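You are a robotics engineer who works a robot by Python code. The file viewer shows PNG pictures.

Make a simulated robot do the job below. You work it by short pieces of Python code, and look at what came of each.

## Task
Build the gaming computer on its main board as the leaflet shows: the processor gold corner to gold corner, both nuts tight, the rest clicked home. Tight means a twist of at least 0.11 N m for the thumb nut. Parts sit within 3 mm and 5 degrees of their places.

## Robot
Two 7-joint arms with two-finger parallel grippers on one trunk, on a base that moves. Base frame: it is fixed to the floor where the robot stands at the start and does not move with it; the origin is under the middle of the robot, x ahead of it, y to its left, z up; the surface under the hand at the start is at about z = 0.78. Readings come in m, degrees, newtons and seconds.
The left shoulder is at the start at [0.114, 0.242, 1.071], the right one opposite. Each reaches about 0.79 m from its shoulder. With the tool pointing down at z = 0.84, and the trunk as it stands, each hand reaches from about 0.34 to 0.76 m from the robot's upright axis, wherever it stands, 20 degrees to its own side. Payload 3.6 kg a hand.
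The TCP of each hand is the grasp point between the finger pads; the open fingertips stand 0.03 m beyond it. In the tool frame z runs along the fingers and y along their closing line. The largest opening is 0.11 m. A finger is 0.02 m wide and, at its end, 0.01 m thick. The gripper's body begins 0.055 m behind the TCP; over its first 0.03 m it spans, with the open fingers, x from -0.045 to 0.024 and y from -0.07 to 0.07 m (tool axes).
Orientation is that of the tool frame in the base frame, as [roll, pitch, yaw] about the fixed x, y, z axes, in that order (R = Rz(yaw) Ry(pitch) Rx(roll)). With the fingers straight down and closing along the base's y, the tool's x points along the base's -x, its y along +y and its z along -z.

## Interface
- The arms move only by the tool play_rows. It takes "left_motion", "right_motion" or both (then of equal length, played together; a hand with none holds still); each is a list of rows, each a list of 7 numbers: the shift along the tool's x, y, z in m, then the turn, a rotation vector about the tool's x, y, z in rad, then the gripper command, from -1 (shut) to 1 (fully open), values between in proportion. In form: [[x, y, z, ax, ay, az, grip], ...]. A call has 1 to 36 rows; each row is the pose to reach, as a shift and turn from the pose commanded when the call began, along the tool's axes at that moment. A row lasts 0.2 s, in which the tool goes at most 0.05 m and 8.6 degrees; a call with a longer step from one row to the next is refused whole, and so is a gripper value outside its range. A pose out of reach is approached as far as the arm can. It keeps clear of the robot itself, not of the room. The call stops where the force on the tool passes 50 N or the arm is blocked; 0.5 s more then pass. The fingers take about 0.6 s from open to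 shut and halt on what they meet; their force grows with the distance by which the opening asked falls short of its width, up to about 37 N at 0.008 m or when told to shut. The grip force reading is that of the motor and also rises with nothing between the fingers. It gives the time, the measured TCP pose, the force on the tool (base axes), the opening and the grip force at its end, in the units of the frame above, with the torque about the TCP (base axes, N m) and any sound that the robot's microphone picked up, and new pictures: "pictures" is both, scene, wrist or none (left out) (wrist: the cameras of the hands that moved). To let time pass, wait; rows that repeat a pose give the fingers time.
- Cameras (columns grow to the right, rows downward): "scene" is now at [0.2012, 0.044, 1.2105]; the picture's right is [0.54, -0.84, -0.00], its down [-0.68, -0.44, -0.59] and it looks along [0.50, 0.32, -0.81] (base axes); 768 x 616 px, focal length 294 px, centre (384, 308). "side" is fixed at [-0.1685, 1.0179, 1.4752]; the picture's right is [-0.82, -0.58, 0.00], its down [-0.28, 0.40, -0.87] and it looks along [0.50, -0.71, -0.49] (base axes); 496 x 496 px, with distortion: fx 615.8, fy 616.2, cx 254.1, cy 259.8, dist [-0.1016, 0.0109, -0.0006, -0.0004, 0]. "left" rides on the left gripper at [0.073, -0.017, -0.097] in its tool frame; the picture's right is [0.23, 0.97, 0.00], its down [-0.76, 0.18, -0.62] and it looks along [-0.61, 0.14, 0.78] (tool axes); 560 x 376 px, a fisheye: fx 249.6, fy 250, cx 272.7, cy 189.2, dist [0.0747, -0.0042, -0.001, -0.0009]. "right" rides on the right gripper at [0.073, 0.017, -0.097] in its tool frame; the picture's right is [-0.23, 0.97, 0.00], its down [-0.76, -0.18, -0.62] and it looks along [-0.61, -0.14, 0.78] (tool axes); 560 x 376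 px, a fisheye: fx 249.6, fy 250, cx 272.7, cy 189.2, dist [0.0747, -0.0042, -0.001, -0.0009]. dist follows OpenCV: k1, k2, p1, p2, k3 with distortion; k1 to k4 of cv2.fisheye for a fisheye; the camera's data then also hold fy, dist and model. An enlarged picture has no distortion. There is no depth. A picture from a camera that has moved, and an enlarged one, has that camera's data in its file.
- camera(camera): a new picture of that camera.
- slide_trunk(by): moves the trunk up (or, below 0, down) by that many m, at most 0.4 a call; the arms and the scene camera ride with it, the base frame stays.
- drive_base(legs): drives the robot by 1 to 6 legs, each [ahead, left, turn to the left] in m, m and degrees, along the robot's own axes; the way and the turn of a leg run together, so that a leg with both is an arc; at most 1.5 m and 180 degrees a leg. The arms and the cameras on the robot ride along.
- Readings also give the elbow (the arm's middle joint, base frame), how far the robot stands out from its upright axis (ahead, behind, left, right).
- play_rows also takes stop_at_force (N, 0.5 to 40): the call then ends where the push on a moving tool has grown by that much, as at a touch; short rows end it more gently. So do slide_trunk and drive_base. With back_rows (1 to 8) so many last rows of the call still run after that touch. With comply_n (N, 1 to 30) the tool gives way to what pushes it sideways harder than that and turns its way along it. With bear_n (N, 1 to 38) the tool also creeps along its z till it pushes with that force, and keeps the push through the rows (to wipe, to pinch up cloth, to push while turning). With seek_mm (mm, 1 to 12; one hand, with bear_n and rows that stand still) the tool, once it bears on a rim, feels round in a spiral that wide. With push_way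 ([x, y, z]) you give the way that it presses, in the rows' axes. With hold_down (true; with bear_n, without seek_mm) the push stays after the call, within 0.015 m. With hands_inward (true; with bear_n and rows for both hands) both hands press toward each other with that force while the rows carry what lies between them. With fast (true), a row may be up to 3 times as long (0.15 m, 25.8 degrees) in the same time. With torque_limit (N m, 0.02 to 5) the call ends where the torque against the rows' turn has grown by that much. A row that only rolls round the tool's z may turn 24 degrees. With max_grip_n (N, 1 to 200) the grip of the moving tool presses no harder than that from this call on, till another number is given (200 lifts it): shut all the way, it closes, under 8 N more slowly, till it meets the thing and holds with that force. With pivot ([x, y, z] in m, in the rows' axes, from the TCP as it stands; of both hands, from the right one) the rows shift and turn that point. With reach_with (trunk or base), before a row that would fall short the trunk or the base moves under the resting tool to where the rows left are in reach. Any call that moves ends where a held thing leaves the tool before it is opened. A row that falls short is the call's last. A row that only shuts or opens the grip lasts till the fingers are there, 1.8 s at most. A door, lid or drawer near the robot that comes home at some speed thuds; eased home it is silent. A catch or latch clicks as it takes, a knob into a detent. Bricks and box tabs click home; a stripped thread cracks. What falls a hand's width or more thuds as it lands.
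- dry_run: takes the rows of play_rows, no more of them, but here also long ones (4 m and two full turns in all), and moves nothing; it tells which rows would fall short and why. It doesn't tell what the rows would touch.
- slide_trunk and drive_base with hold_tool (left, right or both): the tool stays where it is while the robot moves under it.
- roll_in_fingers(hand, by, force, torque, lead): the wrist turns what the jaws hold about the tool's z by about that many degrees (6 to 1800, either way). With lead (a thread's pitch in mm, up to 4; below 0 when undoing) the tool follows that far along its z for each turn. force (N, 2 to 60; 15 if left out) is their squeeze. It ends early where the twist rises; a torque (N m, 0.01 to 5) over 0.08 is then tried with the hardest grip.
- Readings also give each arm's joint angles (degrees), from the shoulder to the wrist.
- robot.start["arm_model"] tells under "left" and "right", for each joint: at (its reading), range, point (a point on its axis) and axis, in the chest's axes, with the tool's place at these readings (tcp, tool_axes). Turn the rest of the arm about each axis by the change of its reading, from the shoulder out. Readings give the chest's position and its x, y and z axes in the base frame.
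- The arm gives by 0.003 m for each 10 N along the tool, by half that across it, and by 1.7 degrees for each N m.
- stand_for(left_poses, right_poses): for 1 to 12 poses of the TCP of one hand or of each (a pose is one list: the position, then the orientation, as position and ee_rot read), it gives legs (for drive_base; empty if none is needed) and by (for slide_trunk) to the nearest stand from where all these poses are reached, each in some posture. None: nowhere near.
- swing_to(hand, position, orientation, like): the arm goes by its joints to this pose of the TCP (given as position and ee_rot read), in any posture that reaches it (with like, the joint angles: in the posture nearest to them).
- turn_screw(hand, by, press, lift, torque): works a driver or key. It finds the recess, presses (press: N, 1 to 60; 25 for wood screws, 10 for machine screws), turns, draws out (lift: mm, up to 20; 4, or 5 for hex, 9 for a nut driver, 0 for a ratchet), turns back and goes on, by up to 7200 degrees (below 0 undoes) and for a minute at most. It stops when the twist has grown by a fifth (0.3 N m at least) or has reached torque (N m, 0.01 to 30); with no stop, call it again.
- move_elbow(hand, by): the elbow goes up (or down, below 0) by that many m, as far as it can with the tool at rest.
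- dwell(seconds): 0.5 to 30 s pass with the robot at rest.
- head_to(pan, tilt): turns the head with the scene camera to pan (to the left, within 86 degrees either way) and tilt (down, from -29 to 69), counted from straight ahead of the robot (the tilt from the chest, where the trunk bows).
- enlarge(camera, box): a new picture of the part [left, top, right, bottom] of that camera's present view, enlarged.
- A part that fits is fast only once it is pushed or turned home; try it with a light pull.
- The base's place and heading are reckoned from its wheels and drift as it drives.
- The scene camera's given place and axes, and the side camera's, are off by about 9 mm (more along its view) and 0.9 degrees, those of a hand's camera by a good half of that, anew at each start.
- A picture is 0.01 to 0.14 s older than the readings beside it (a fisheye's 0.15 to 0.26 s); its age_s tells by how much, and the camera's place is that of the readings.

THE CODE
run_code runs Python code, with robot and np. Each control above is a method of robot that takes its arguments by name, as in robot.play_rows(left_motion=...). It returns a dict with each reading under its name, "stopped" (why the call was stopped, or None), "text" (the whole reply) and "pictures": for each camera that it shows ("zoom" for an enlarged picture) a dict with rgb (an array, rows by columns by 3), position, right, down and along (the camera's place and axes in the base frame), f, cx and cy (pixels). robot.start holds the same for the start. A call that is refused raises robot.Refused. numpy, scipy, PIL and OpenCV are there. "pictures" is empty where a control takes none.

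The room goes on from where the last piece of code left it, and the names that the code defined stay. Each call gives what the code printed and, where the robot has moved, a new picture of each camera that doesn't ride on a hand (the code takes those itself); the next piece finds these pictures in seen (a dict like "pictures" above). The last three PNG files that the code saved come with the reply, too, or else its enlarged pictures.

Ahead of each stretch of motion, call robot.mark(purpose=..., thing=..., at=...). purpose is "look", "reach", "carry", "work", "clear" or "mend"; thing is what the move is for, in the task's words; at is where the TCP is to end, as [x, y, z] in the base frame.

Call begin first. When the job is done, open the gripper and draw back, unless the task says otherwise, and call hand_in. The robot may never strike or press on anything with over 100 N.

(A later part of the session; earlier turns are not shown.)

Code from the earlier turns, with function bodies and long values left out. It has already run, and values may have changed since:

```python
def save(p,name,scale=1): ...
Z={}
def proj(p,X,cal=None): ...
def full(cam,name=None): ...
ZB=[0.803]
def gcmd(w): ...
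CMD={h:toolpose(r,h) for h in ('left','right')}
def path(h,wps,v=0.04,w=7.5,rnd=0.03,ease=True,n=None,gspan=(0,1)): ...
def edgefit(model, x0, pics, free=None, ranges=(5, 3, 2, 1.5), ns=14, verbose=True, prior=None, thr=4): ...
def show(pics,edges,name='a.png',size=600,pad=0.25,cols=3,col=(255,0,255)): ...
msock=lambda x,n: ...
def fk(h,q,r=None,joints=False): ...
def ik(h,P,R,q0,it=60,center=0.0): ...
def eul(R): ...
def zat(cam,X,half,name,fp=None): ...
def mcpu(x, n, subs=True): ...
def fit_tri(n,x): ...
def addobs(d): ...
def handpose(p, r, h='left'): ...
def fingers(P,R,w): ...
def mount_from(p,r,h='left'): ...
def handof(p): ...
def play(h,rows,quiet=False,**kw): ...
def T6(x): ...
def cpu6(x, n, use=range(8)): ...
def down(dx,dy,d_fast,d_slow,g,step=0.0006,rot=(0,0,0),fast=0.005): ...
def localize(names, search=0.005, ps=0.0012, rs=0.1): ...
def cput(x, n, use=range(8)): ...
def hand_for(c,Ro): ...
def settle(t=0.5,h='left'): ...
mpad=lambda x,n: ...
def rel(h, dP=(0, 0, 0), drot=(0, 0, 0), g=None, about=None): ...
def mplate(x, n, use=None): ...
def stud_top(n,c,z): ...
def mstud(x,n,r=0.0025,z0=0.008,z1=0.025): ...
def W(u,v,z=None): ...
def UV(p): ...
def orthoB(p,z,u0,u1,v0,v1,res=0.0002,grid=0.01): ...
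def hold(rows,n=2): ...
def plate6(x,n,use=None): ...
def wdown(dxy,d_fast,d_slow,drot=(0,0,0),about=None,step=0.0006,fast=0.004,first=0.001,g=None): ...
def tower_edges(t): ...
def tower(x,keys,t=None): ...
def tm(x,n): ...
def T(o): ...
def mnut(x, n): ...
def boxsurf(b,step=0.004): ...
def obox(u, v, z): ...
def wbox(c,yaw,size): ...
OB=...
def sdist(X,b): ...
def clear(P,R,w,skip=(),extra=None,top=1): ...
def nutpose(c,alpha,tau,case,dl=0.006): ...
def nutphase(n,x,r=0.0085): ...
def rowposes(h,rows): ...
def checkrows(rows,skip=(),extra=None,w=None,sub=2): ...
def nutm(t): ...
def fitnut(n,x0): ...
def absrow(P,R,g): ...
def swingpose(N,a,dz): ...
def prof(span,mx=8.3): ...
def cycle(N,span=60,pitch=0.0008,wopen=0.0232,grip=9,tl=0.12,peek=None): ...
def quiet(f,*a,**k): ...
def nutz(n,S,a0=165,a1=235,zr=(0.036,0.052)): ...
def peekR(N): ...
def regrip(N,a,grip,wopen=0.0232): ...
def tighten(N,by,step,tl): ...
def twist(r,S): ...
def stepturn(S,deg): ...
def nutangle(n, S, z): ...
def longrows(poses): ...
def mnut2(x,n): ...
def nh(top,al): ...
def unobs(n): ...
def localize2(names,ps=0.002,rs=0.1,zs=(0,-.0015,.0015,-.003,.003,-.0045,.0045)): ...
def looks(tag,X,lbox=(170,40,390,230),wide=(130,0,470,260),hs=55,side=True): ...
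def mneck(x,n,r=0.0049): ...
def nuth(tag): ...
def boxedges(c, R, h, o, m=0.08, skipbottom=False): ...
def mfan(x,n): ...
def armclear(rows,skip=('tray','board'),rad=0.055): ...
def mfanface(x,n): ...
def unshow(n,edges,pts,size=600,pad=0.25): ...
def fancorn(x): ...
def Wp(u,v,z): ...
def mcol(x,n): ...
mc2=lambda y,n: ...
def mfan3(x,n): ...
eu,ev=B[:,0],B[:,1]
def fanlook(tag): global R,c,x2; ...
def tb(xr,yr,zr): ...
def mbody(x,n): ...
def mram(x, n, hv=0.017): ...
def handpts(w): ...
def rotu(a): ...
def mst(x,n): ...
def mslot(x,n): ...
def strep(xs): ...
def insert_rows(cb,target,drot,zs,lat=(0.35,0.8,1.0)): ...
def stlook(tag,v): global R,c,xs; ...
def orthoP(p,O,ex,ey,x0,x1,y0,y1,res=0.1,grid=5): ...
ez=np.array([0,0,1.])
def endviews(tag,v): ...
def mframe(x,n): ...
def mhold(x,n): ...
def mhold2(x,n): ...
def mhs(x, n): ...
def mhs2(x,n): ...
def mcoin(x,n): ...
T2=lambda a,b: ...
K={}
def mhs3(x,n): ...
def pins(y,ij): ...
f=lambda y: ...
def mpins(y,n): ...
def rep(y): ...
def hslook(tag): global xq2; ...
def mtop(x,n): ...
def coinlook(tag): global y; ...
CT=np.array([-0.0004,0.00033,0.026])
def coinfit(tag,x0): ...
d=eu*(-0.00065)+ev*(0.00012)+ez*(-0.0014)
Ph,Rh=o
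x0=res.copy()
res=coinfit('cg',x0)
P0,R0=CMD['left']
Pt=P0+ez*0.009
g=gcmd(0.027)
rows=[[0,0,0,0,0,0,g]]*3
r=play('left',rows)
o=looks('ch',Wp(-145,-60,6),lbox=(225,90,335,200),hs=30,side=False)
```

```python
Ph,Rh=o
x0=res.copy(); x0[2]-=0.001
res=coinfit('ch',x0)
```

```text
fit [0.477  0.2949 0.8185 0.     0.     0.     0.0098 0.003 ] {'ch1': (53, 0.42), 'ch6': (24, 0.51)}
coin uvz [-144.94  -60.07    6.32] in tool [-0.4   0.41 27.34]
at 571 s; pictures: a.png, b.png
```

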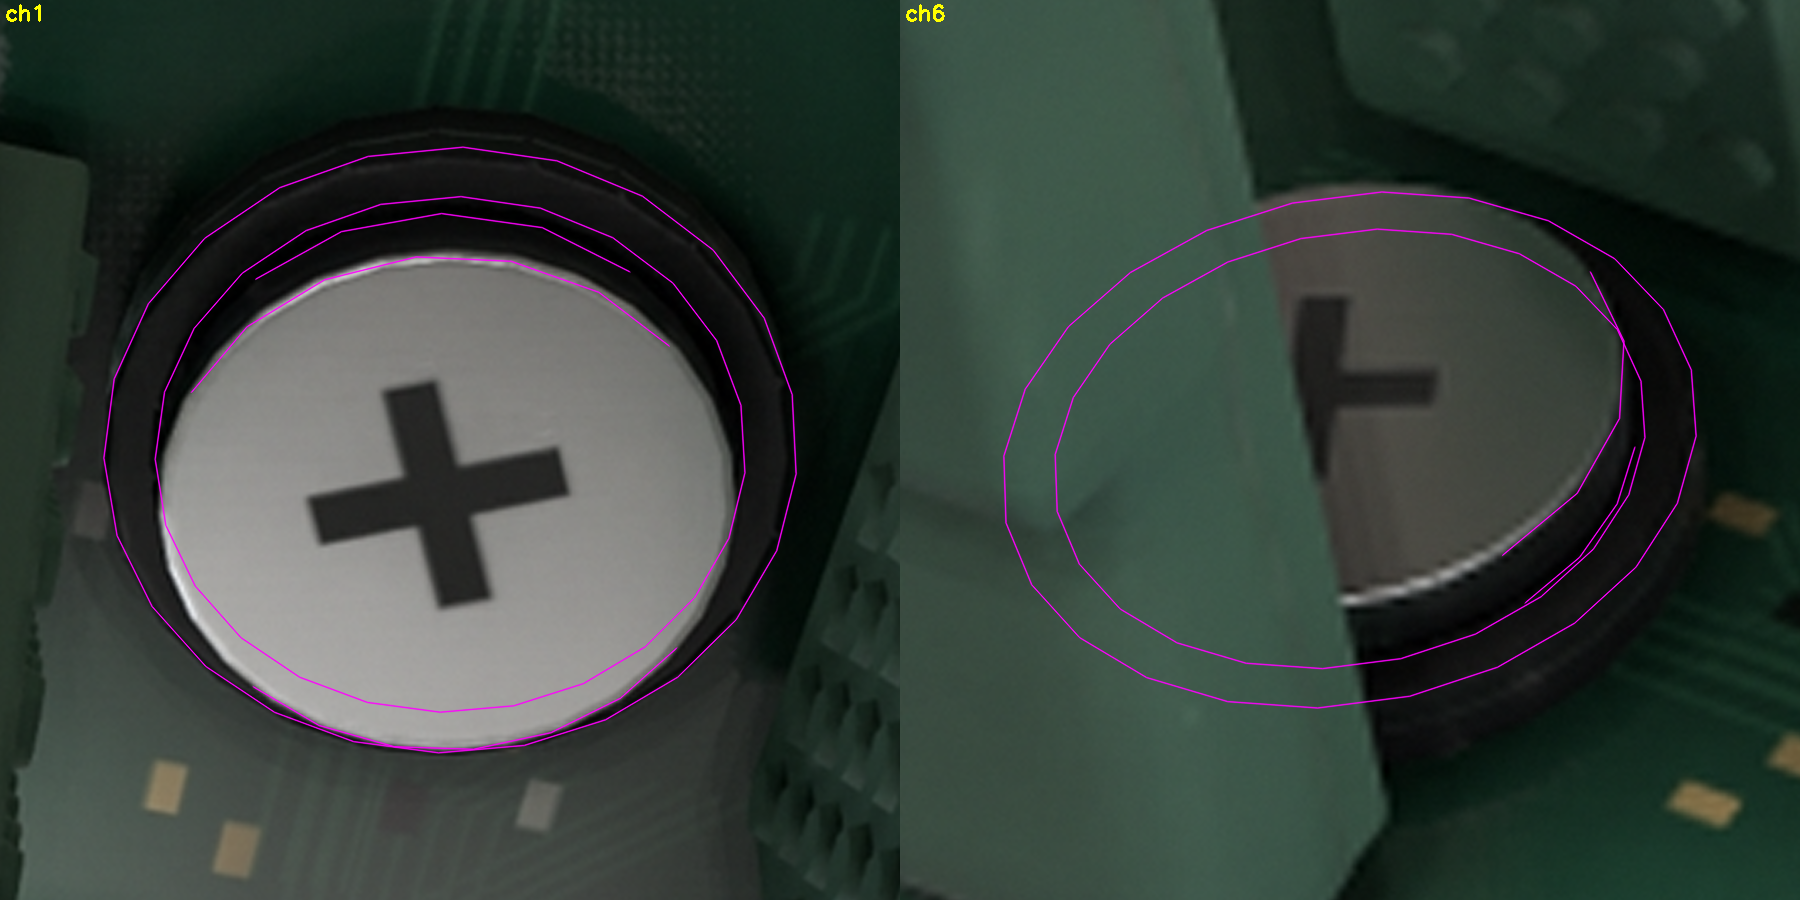

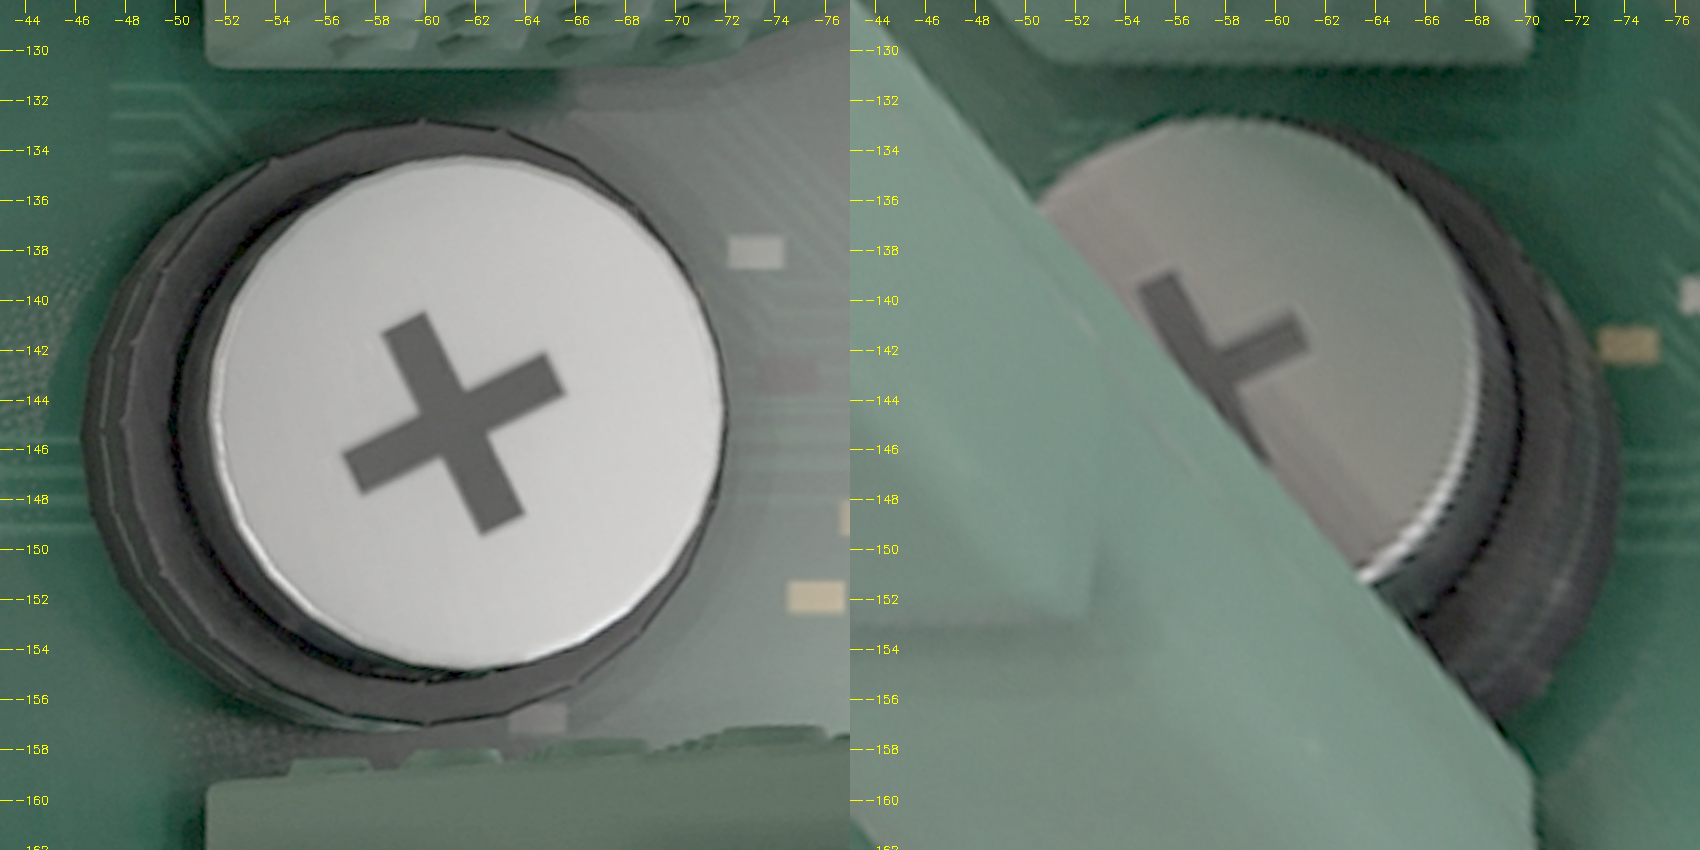

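```python
CMD['left']=(Ph.copy(),Rh.copy())
P0,R0=CMD['left']
Pup=P0+ez*0.0065
robot.mark(purpose='reach',thing='coin cell',at=list(map(float,Pup)))
g=gcmd(0.027)
rows=[[0,0,-0.002,0,0,0,g],[0,0,-0.005,0,0,0,g],[0,0,-0.0065,0,0,0,g],[0,0,-0.0065,0,0,0,-1],[0,0,-0.0065,0,0,0,-1]]
r=play('left',rows)
P0,R0=CMD['left']
Pd=P0-ez*0.0085
robot.mark(purpose='work',thing='coin cell',at=list(map(float,Pd)))
rows=path('left',[(Pd,R0,-1)],v=0.0015)
print(len(rows))
r=play('left',hold(rows,2))
print([l for l in r['text'].split('\n') if 'heard' in l or 'sound' in l])
o=looks('ci',Wp(-145,-60,6),lbox=(225,90,335,200),hs=30,side=False)
print('tip z',(o[0][2]-0.030-ZB[0])*1000)
```

```text
t 574.0 stop: None | pos [0.4758, 0.2933, 0.8521] rot [-179.8, 0.0, 93.4] F [-0.3, 0.3, 0.7] T [0.0, 0.0, 0.01] w 0.0001 gf 28.5 q [81.1, 61.2, -67.9, 115.8, 120.0, -117.8, 5.0]
    left joints allow a turn about the tool's z of: [200.0, -170.0] / left_mean force: [0.22, -0.06, -0.04]
    cmd [0.4767 0.2953 0.8523] meas-cmd mm [-0.9 -2.  -0.2] deg [-0.08  0.04 -0.02]
8
t 576.1 stop: None | pos [0.4765, 0.294, 0.8468] rot [-179.9, 0.0, 93.4] F [-2.0, -0.3, 8.2] T [0.0, 0.01, 0.02] w 0.0001 gf 28.5 q [80.3, 61.0, -67.9, 115.4, 118.9, -117.1, 4.5]
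    left joints allow a turn about the tool's z of: [200.0, -170.0] / heard: snap / left_mean force: [-1.53, -0.03, 8.59]
    cmd [0.4767 0.2953 0.8438] meas-cmd mm [-0.2 -1.3  3. ] deg [-0.07 -0.06 -0.02]
['heard: snap']
ci1 3 matched 3 shift mm [ 0.02 -0.03] | ci2 50 matched 49 shift mm [-0.02  0.02] | localized ['ci1', 'ci2'] [ 0.99 -1.13 -1.61] [ 0.079 -0.084  0.074] rms 0.09
ci3 14 matched 13 shift mm [0.58 0.62] | localized ['ci3'] [-0.34 -0.55  0.34] [-0.005  0.009  0.057] rms 0.06
hand [0.477  0.2951 0.8476] hand-cmd [ 0.26 -0.17  3.83] [-0.03  0.1   0.05]
tip z 5.4879593143019045
at 576 s; pictures: scene, side, 814_zoom.png, 815_zoom.png, 816_zoom.png
```

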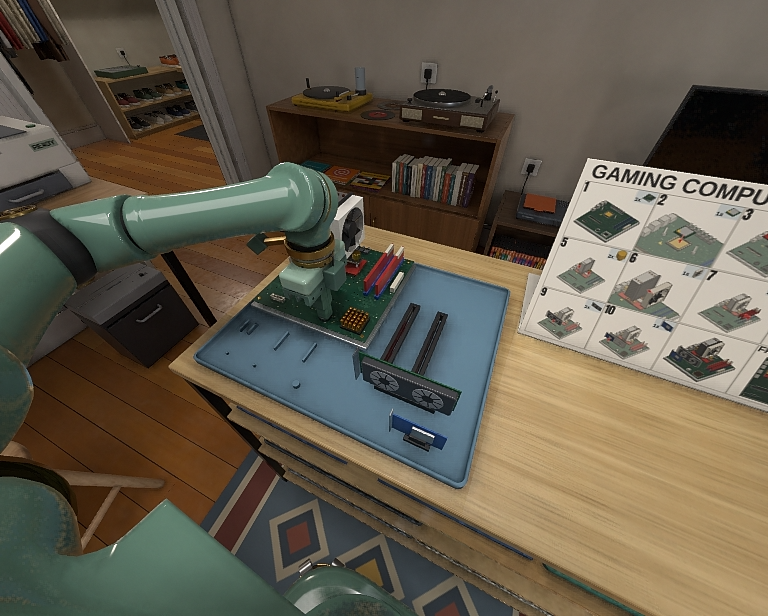

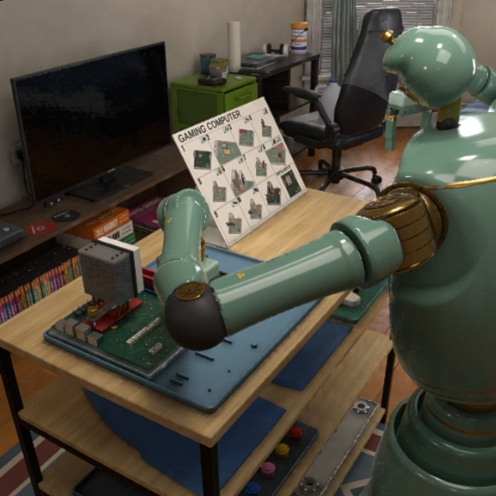

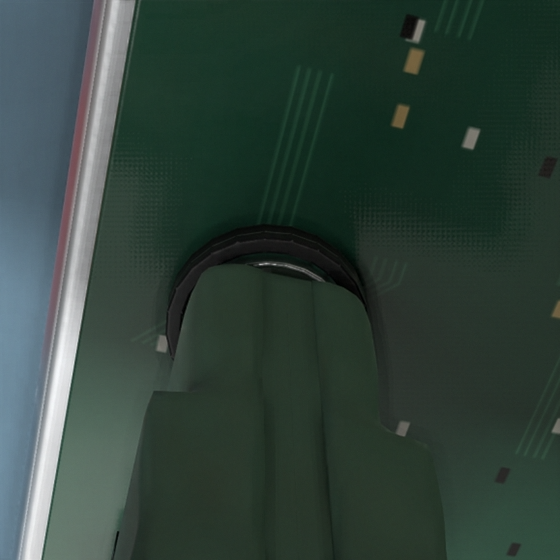

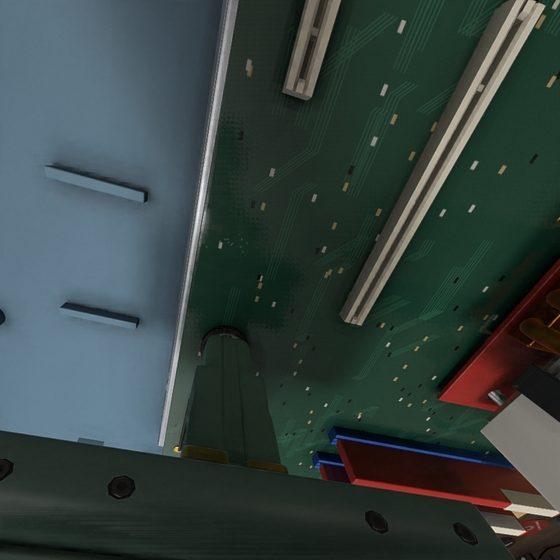

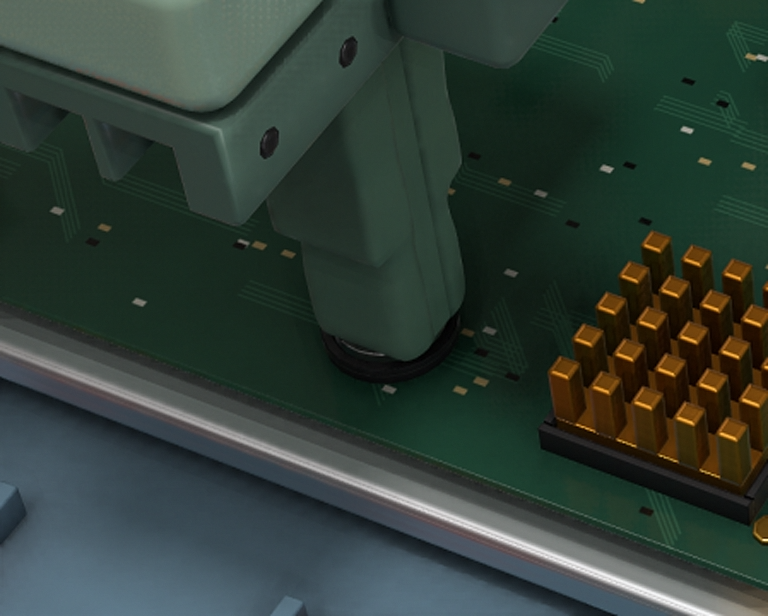

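```python
a=zat('left',Wp(-95,15,8),0.06,'sl1')
a=zat('left',Wp(-145,30,8),0.025,'sl2')
a=zat('scene',Wp(-218,-245,15),0.095,'gp1')
print([k for k in Z.keys()][-20:])
print(K)
print(OB.keys())
```

```text
['cf2', 'cf3', 'cf5', 'cf6', 'cg1', 'cg2', 'cg3', 'cg5', 'cg6', 'ch1', 'ch2', 'ch3', 'ch5', 'ch6', 'ci1', 'ci2', 'ci3', 'sl1', 'sl2', 'gp1']
{'g_tf': array([0.4165, 0.1848, 0.8656]), 'g_tn': array([0.399 , 0.1837, 0.8656]), 'g_bn': array([0.3995, 0.1839, 0.7957]), 'g_sh': array([0.404 , 0.1712, 0.8524]), 'w_tf': array([0.3608, 0.1006, 0.8534]), 'w_tn': array([0.351 , 0.1003, 0.8531]), 'w_bn': array([0.3523, 0.0999, 0.7957]), 'w_c1': array([0.3576, 0.0704, 0.8333]), 'w_c2': array([0.3591, 0.0409, 0.8335]), 'gh1': array([0.4035, 0.1528, 0.7886]), 'gh2': array([0.4089, 0.0536, 0.7882]), 'wh1': array([0.3533, 0.0793, 0.7886]), 'g_p0': array([0.415 , 0.1833, 0.856 ]), 'g_p1': array([0.4236, 0.0299, 0.856 ]), 'w_p0': array([0.3588, 0.0996, 0.843 ]), 'w_p1': array([0.363 , 0.0262, 0.843 ])}
dict_keys(['board', 'fins', 'collar', 'bar', 'plate', 'pipes', 'io', 'io1', 'vrm', 'slots', 'atx', 'tray', 'gpu', 'wifi', 'nutR', 'nutL', 'leaflet', 'ram1h', 'ram2h', 'fan', 'ram1', 'ram2', 'gpub', 'wifib', 'rimF', 'rimR', 'frame', 'holder', 'hs'])
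at 576 s; pictures: 818_zoom.png, 819_zoom.png, 820_zoom.png
```

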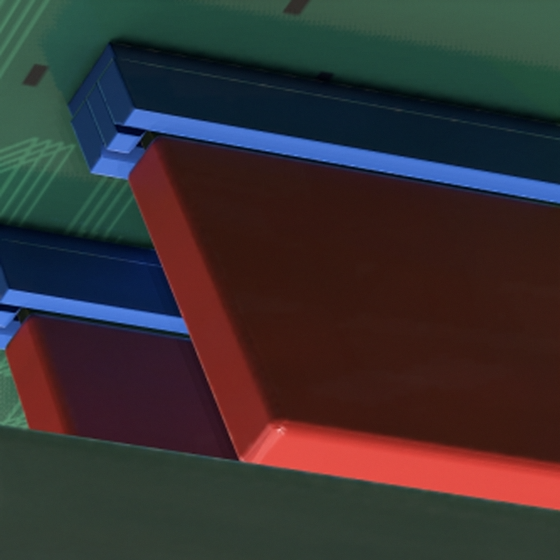

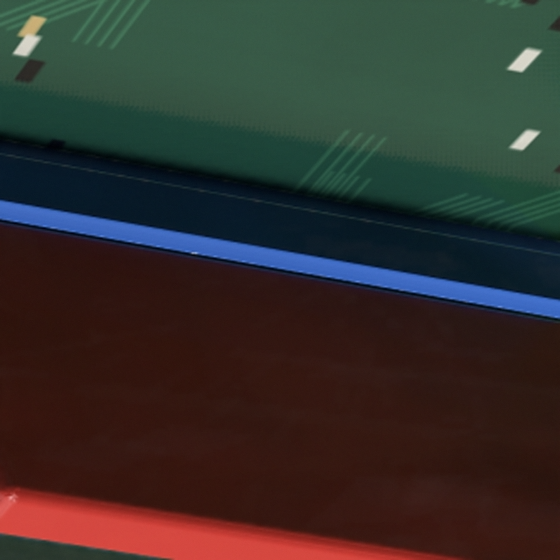

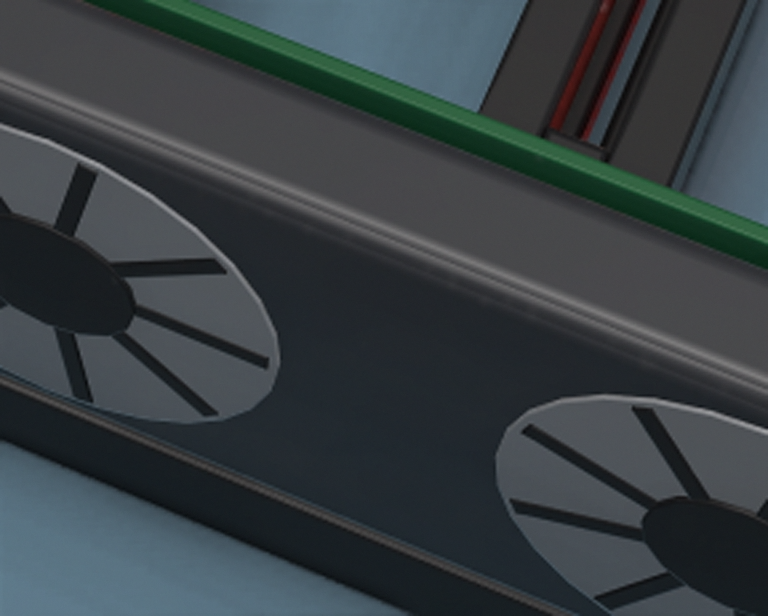

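```python
fp=full('left','lf')
save(fp,'a.png',2)
a=zat('scene',Wp(-218,-245,15),62,'gp1')
for nm,X in [('long0',Wp(-95,-30,8)),('long1',Wp(-95,60,8)),('short',Wp(-145,30,8))]:
    print(nm,proj(fp,X))
```

```text
long0 [378.7825 131.2177]
long1 [444.6674 -31.3018]
short [327.0188 -14.8742]
at 576 s; pictures: a.png
```

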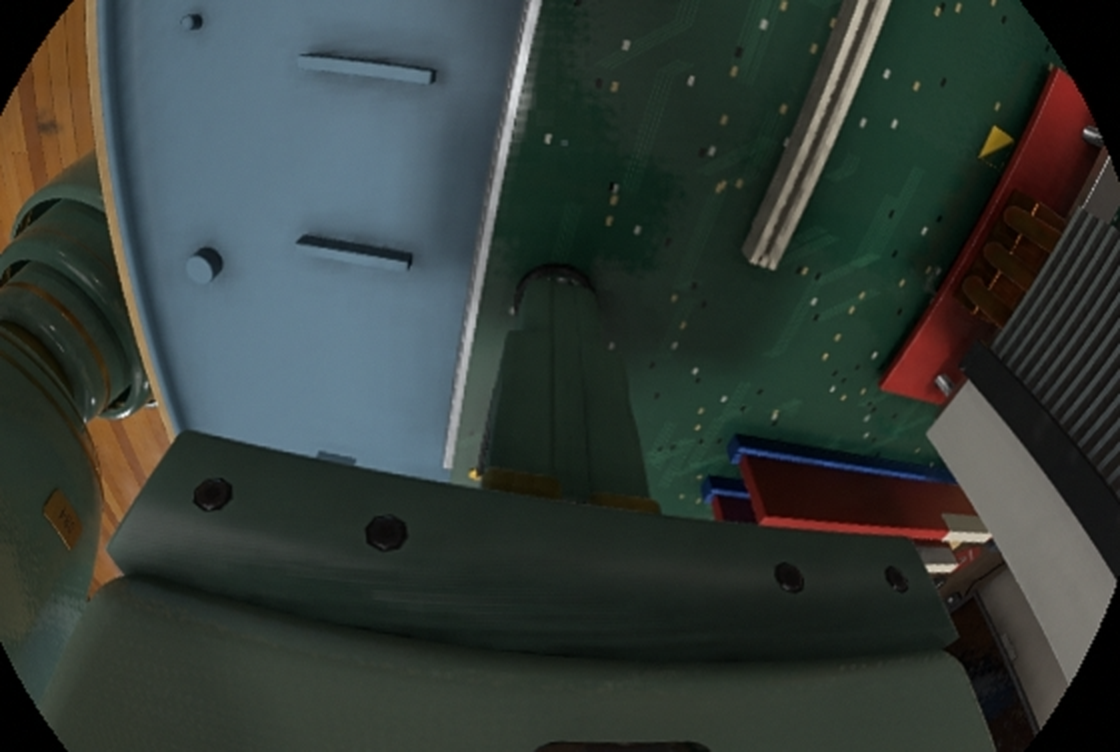

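```python
def vis(n,X):
    p=Z[n]; uv=proj(p,X); h,w=p['rgb'].shape[:2]
    d=np.dot(np.array(X)-np.array(p['position']),p['along'])
    return d>0 and 0<=uv[0]<w and 0<=uv[1]<h, p['f']/max(d,1e-3)/1000
for nm,X in [('long0',Wp(-95,-30,8)),('long1',Wp(-95,60,8)),('short0',Wp(-145,20,8)),('short1',Wp(-145,50,8))]:
    L=[(round(vis(n,X)[1],1),n) for n in Z if vis(n,X)[0]]
    L.sort(reverse=True); print(nm,L[:30])
print(Z['ci2'].keys())
im=orthoP(Z['ci2'],Wp(0,0,8),-ev,eu,-80,50,-160,-80,res=0.1,grid=5)
print(type(im),getattr(im,'shape',None),getattr(im,'size',None))
```

```text
long0 [(np.float64(5.2), 'ci3'), (np.float64(5.2), 'ch3'), (np.float64(5.2), 'cg3'), (np.float64(5.2), 'cf3'), (np.float64(5.2), 'ce3'), (np.float64(5.2), 'cd3'), (np.float64(4.6), 're6'), (np.float64(4.6), 'rd6'), (np.float64(4.5), 'hf3'), (np.float64(4.5), 'he3'), (np.float64(4.5), 'hd3'), (np.float64(4.3), 'k2'), (np.float64(4.3), 'j2'), (np.float64(3.8), 'i2'), (np.float64(3.5), 'ad2'), (np.float64(3.4), 'ac2'), (np.float64(3.2), 'z5'), (np.float64(3.2), 'y5'), (np.float64(3.2), 'w5'), (np.float64(3.2), 'q5'), (np.float64(3.2), 'o3'), (np.float64(3.2), 'nr9'), (np.float64(3.2), 'nr7'), (np.float64(3.2), 'nr6'), (np.float64(3.2), 'nr5'), (np.float64(3.2), 'nr4'), (np.float64(3.2), 'nr33'), (np.float64(3.2), 'nr27'), (np.float64(3.2), 'nr24'), (np.float64(3.2), 'nr21')]
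long1 [(np.float64(5.6), 'au2'), (np.float64(4.4), 'nlA_2'), (np.float64(4.4), 'aq6'), (np.float64(4.3), 'q2'), (np.float64(3.8), 'ci2'), (np.float64(3.8), 'ch2'), (np.float64(3.8), 'cg2'), (np.float64(3.8), 'ax3'), (np.float64(3.8), 'aw3'), (np.float64(3.8), 'av3'), (np.float64(3.8), 'au3'), (np.float64(3.8), 'at3'), (np.float64(3.7), 'ce2'), (np.float64(3.6), 'cd2'), (np.float64(3.3), 's8'), (np.float64(3.3), 's6'), (np.float64(3.2), 'z6'), (np.float64(3.2), 'y6'), (np.float64(3.2), 'q6'), (np.float64(3.2), 'o4'), (np.float64(3.2), 'n4'), (np.float64(3.2), 'm4'), (np.float64(3.2), 'f4'), (np.float64(3.2), 'ad2'), (np.float64(3.2), 'ab6'), (np.float64(3.2), 'aa6'), (np.float64(3.1), 'ac2'), (np.float64(3.1), 'La'), (np.float64(3.0), 'w6'), (np.float64(3.0), 'w5')]
short0 [(np.float64(5.4), 'ci3'), (np.float64(5.4), 'ch3'), (np.float64(5.4), 'cg3'), (np.float64(5.4), 'cf3'), (np.float64(5.4), 'ce3'), (np.float64(5.4), 'cd3'), (np.float64(5.1), 'cd4'), (np.float64(4.2), 'r2'), (np.float64(3.6), 'q2'), (np.float64(3.4), 'ad2'), (np.float64(3.3), 'w5'), (np.float64(3.3), 's8'), (np.float64(3.3), 'i4'), (np.float64(3.3), 'f7'), (np.float64(3.3), 'f3'), (np.float64(3.3), 'ac2'), (np.float64(3.2), 'q5'), (np.float64(3.2), 'o3'), (np.float64(3.2), 'n3'), (np.float64(3.2), 'm3'), (np.float64(3.2), 'ha3'), (np.float64(3.1), 'ha4'), (np.float64(3.1), 'ci2'), (np.float64(3.1), 'ch2'), (np.float64(3.1), 'cg2'), (np.float64(3.1), 'cf2'), (np.float64(3.0), 'x5'), (np.float64(3.0), 'v3'), (np.float64(3.0), 'u3'), (np.float64(3.0), 'r3')]
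short1 [(np.float64(5.1), 'r2'), (np.float64(4.7), 'aq6'), (np.float64(4.3), 'q2'), (np.float64(3.6), 'cd2'), (np.float64(3.3), 'q6'), (np.float64(3.3), 'o4'), (np.float64(3.3), 'n4'), (np.float64(3.3), 'm4'), (np.float64(3.3), 'f4'), (np.float64(3.3), 'ad2'), (np.float64(3.2), 'q5'), (np.float64(3.2), 'o3'), (np.float64(3.2), 'n3'), (np.float64(3.2), 'm3'), (np.float64(3.2), 'f3'), (np.float64(3.2), 'ac2'), (np.float64(3.1), 'w6'), (np.float64(3.1), 'ha4'), (np.float64(2.9), 'v3'), (np.float64(2.9), 'u3'), (np.float64(2.9), 'r3'), (np.float64(2.9), 'q3'), (np.float64(2.8), 'v4'), (np.float64(2.8), 'u4'), (np.float64(2.7), 'z3'), (np.float64(2.7), 'fi3'), (np.float64(2.7), 'fh3'), (np.float64(2.7), 'fg3'), (np.float64(2.7), 'ff3'), (np.float64(2.7), 'fd3')]
dict_keys(['position', 'right', 'down', 'along', 'f', 'cx', 'cy', 'age_s', 'rgb', 'cam'])
<class 'numpy.ndarray'> (800, 1300, 3) 3120000
at 576 s; pictures: none, as the robot has not moved
```

```python
import cv2
from PIL import Image
def lab(im,t):
    im=np.ascontiguousarray(im); cv2.putText(im,t,(40,50),cv2.FONT_HERSHEY_SIMPLEX,0.8,(255,255,0),2); return im
def grid(ims,cols,name):
    h=max(i.shape[0] for i in ims); w=max(i.shape[1] for i in ims)
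    rws=(len(ims)+cols-1)//cols
    out=np.zeros((rws*h,cols*w,3),np.uint8)
    for k,i in enumerate(ims): out[(k//cols)*h:(k//cols)*h+i.shape[0],(k%cols)*w:(k%cols)*w+i.shape[1]]=i
    Image.fromarray(out).save(name)
ims=[lab(orthoP(Z[n],Wp(0,0,8),ev,eu,-45,85,-160,-82,res=0.14,grid=5),n) for n in ['ci2','cd2','ha3','ha4','hd2','ad2']]
grid(ims,2,'a.png')
```

```text
at 576 s; pictures: a.png
```

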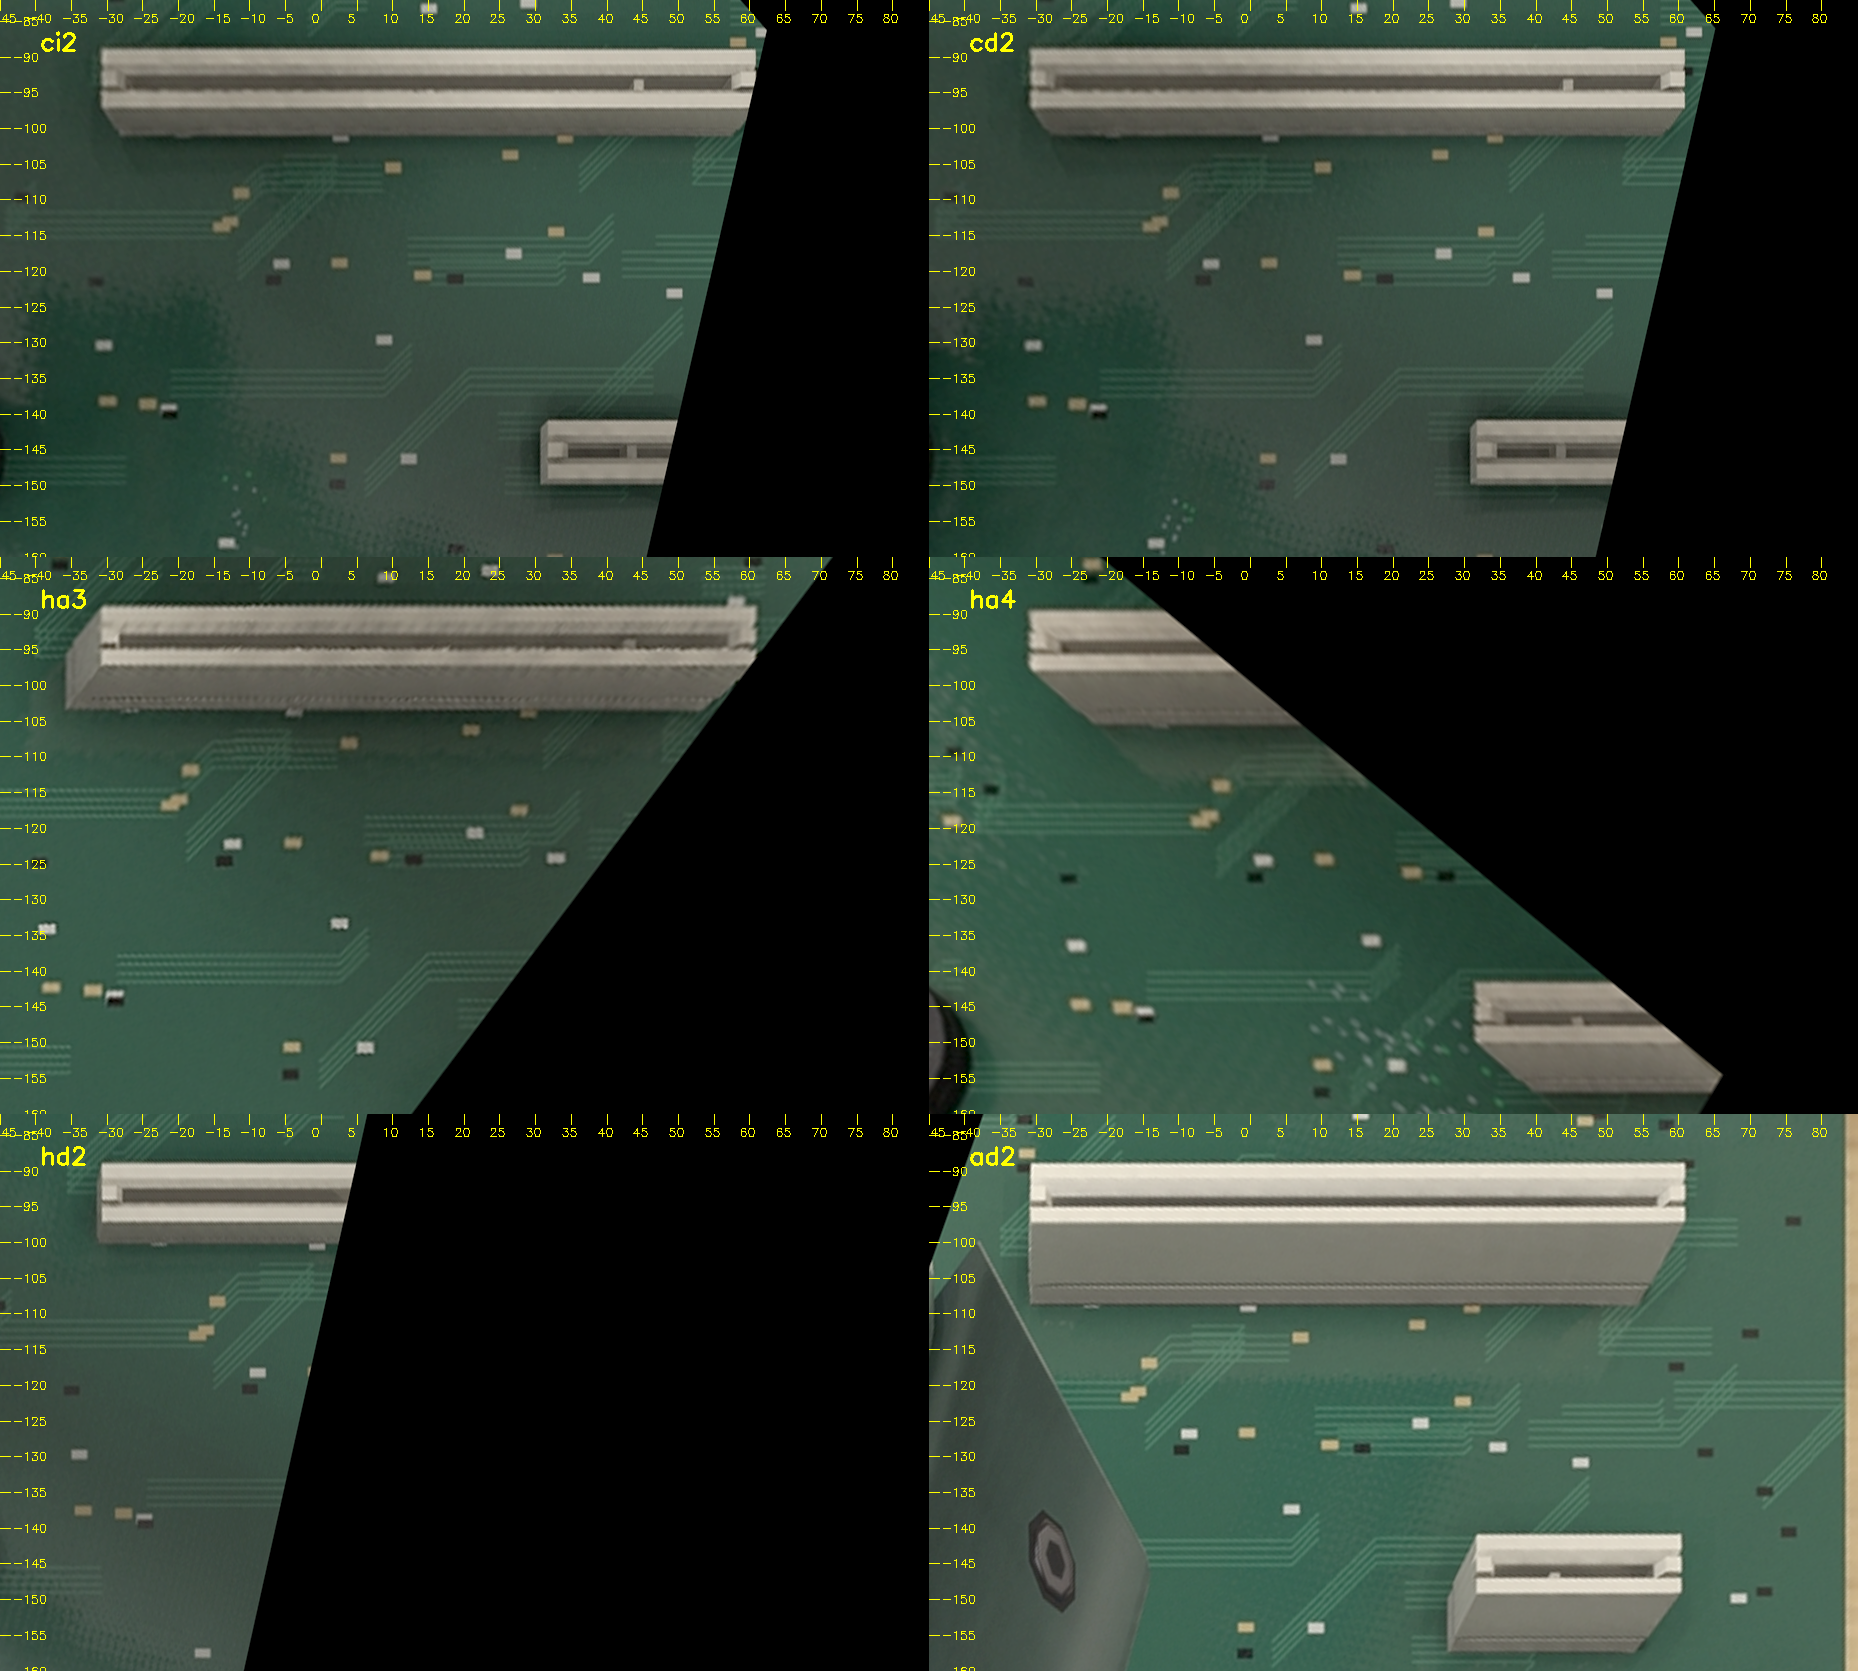

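```python
def mpci(x,n=None):
    uc,v0,v1,w,zt,sl=x
    vm=(v0+v1)/2
    def Q(du,v,z): return Wp(uc+du+sl*(v-vm)/100,v,z)
    E=[]
    a,b=v0+1,v1-1
    E.append((Q(w/2,a,zt),Q(w/2,b,zt)))
    E.append((Q(-w/2,a,zt),Q(-w/2,b,zt)))
    for v in (v0,v1):
        E.append((Q(w/2-0.3,v,zt),Q(w/2-1.8,v,zt)))
        E.append((Q(-w/2+0.3,v,zt),Q(-w/2+1.8,v,zt)))
    return E
ims=[]
for n in ['ci2','cd2','ad2','ac2']:
    ims.append(lab(orthoP(Z[n],Wp(0,0,8),ev,eu,-35,-15,-103,-85,res=0.045,grid=1),n))
for n in ['ci2','cd2','ad2','ac2']:
    ims.append(lab(orthoP(Z[n],Wp(0,0,8),ev,eu,42,62,-103,-85,res=0.045,grid=1),n))
grid(ims,4,'a.png')
ims=[]
for n in ['cd2','ad2','ac2','r2','q2','aq6']:
    ims.append(lab(orthoP(Z[n],Wp(0,0,8),ev,eu,28,64,-155,-137,res=0.06,grid=2),n))
grid(ims,3,'b.png')
import dis
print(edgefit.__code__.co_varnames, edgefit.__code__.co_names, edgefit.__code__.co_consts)
```

```text
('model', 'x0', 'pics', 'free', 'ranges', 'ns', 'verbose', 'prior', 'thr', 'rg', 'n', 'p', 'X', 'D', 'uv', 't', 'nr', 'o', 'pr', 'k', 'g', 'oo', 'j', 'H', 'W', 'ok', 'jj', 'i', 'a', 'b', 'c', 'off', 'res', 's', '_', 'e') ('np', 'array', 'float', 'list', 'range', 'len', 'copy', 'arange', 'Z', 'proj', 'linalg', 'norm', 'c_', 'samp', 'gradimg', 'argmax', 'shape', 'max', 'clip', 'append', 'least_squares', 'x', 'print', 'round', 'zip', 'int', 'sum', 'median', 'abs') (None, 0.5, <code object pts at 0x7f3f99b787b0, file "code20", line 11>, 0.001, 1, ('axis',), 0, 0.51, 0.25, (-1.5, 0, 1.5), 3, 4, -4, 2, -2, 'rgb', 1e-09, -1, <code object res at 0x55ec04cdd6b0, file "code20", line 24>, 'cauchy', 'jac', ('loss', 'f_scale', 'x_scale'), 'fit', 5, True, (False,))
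at 576 s; pictures: a.png, b.png
```

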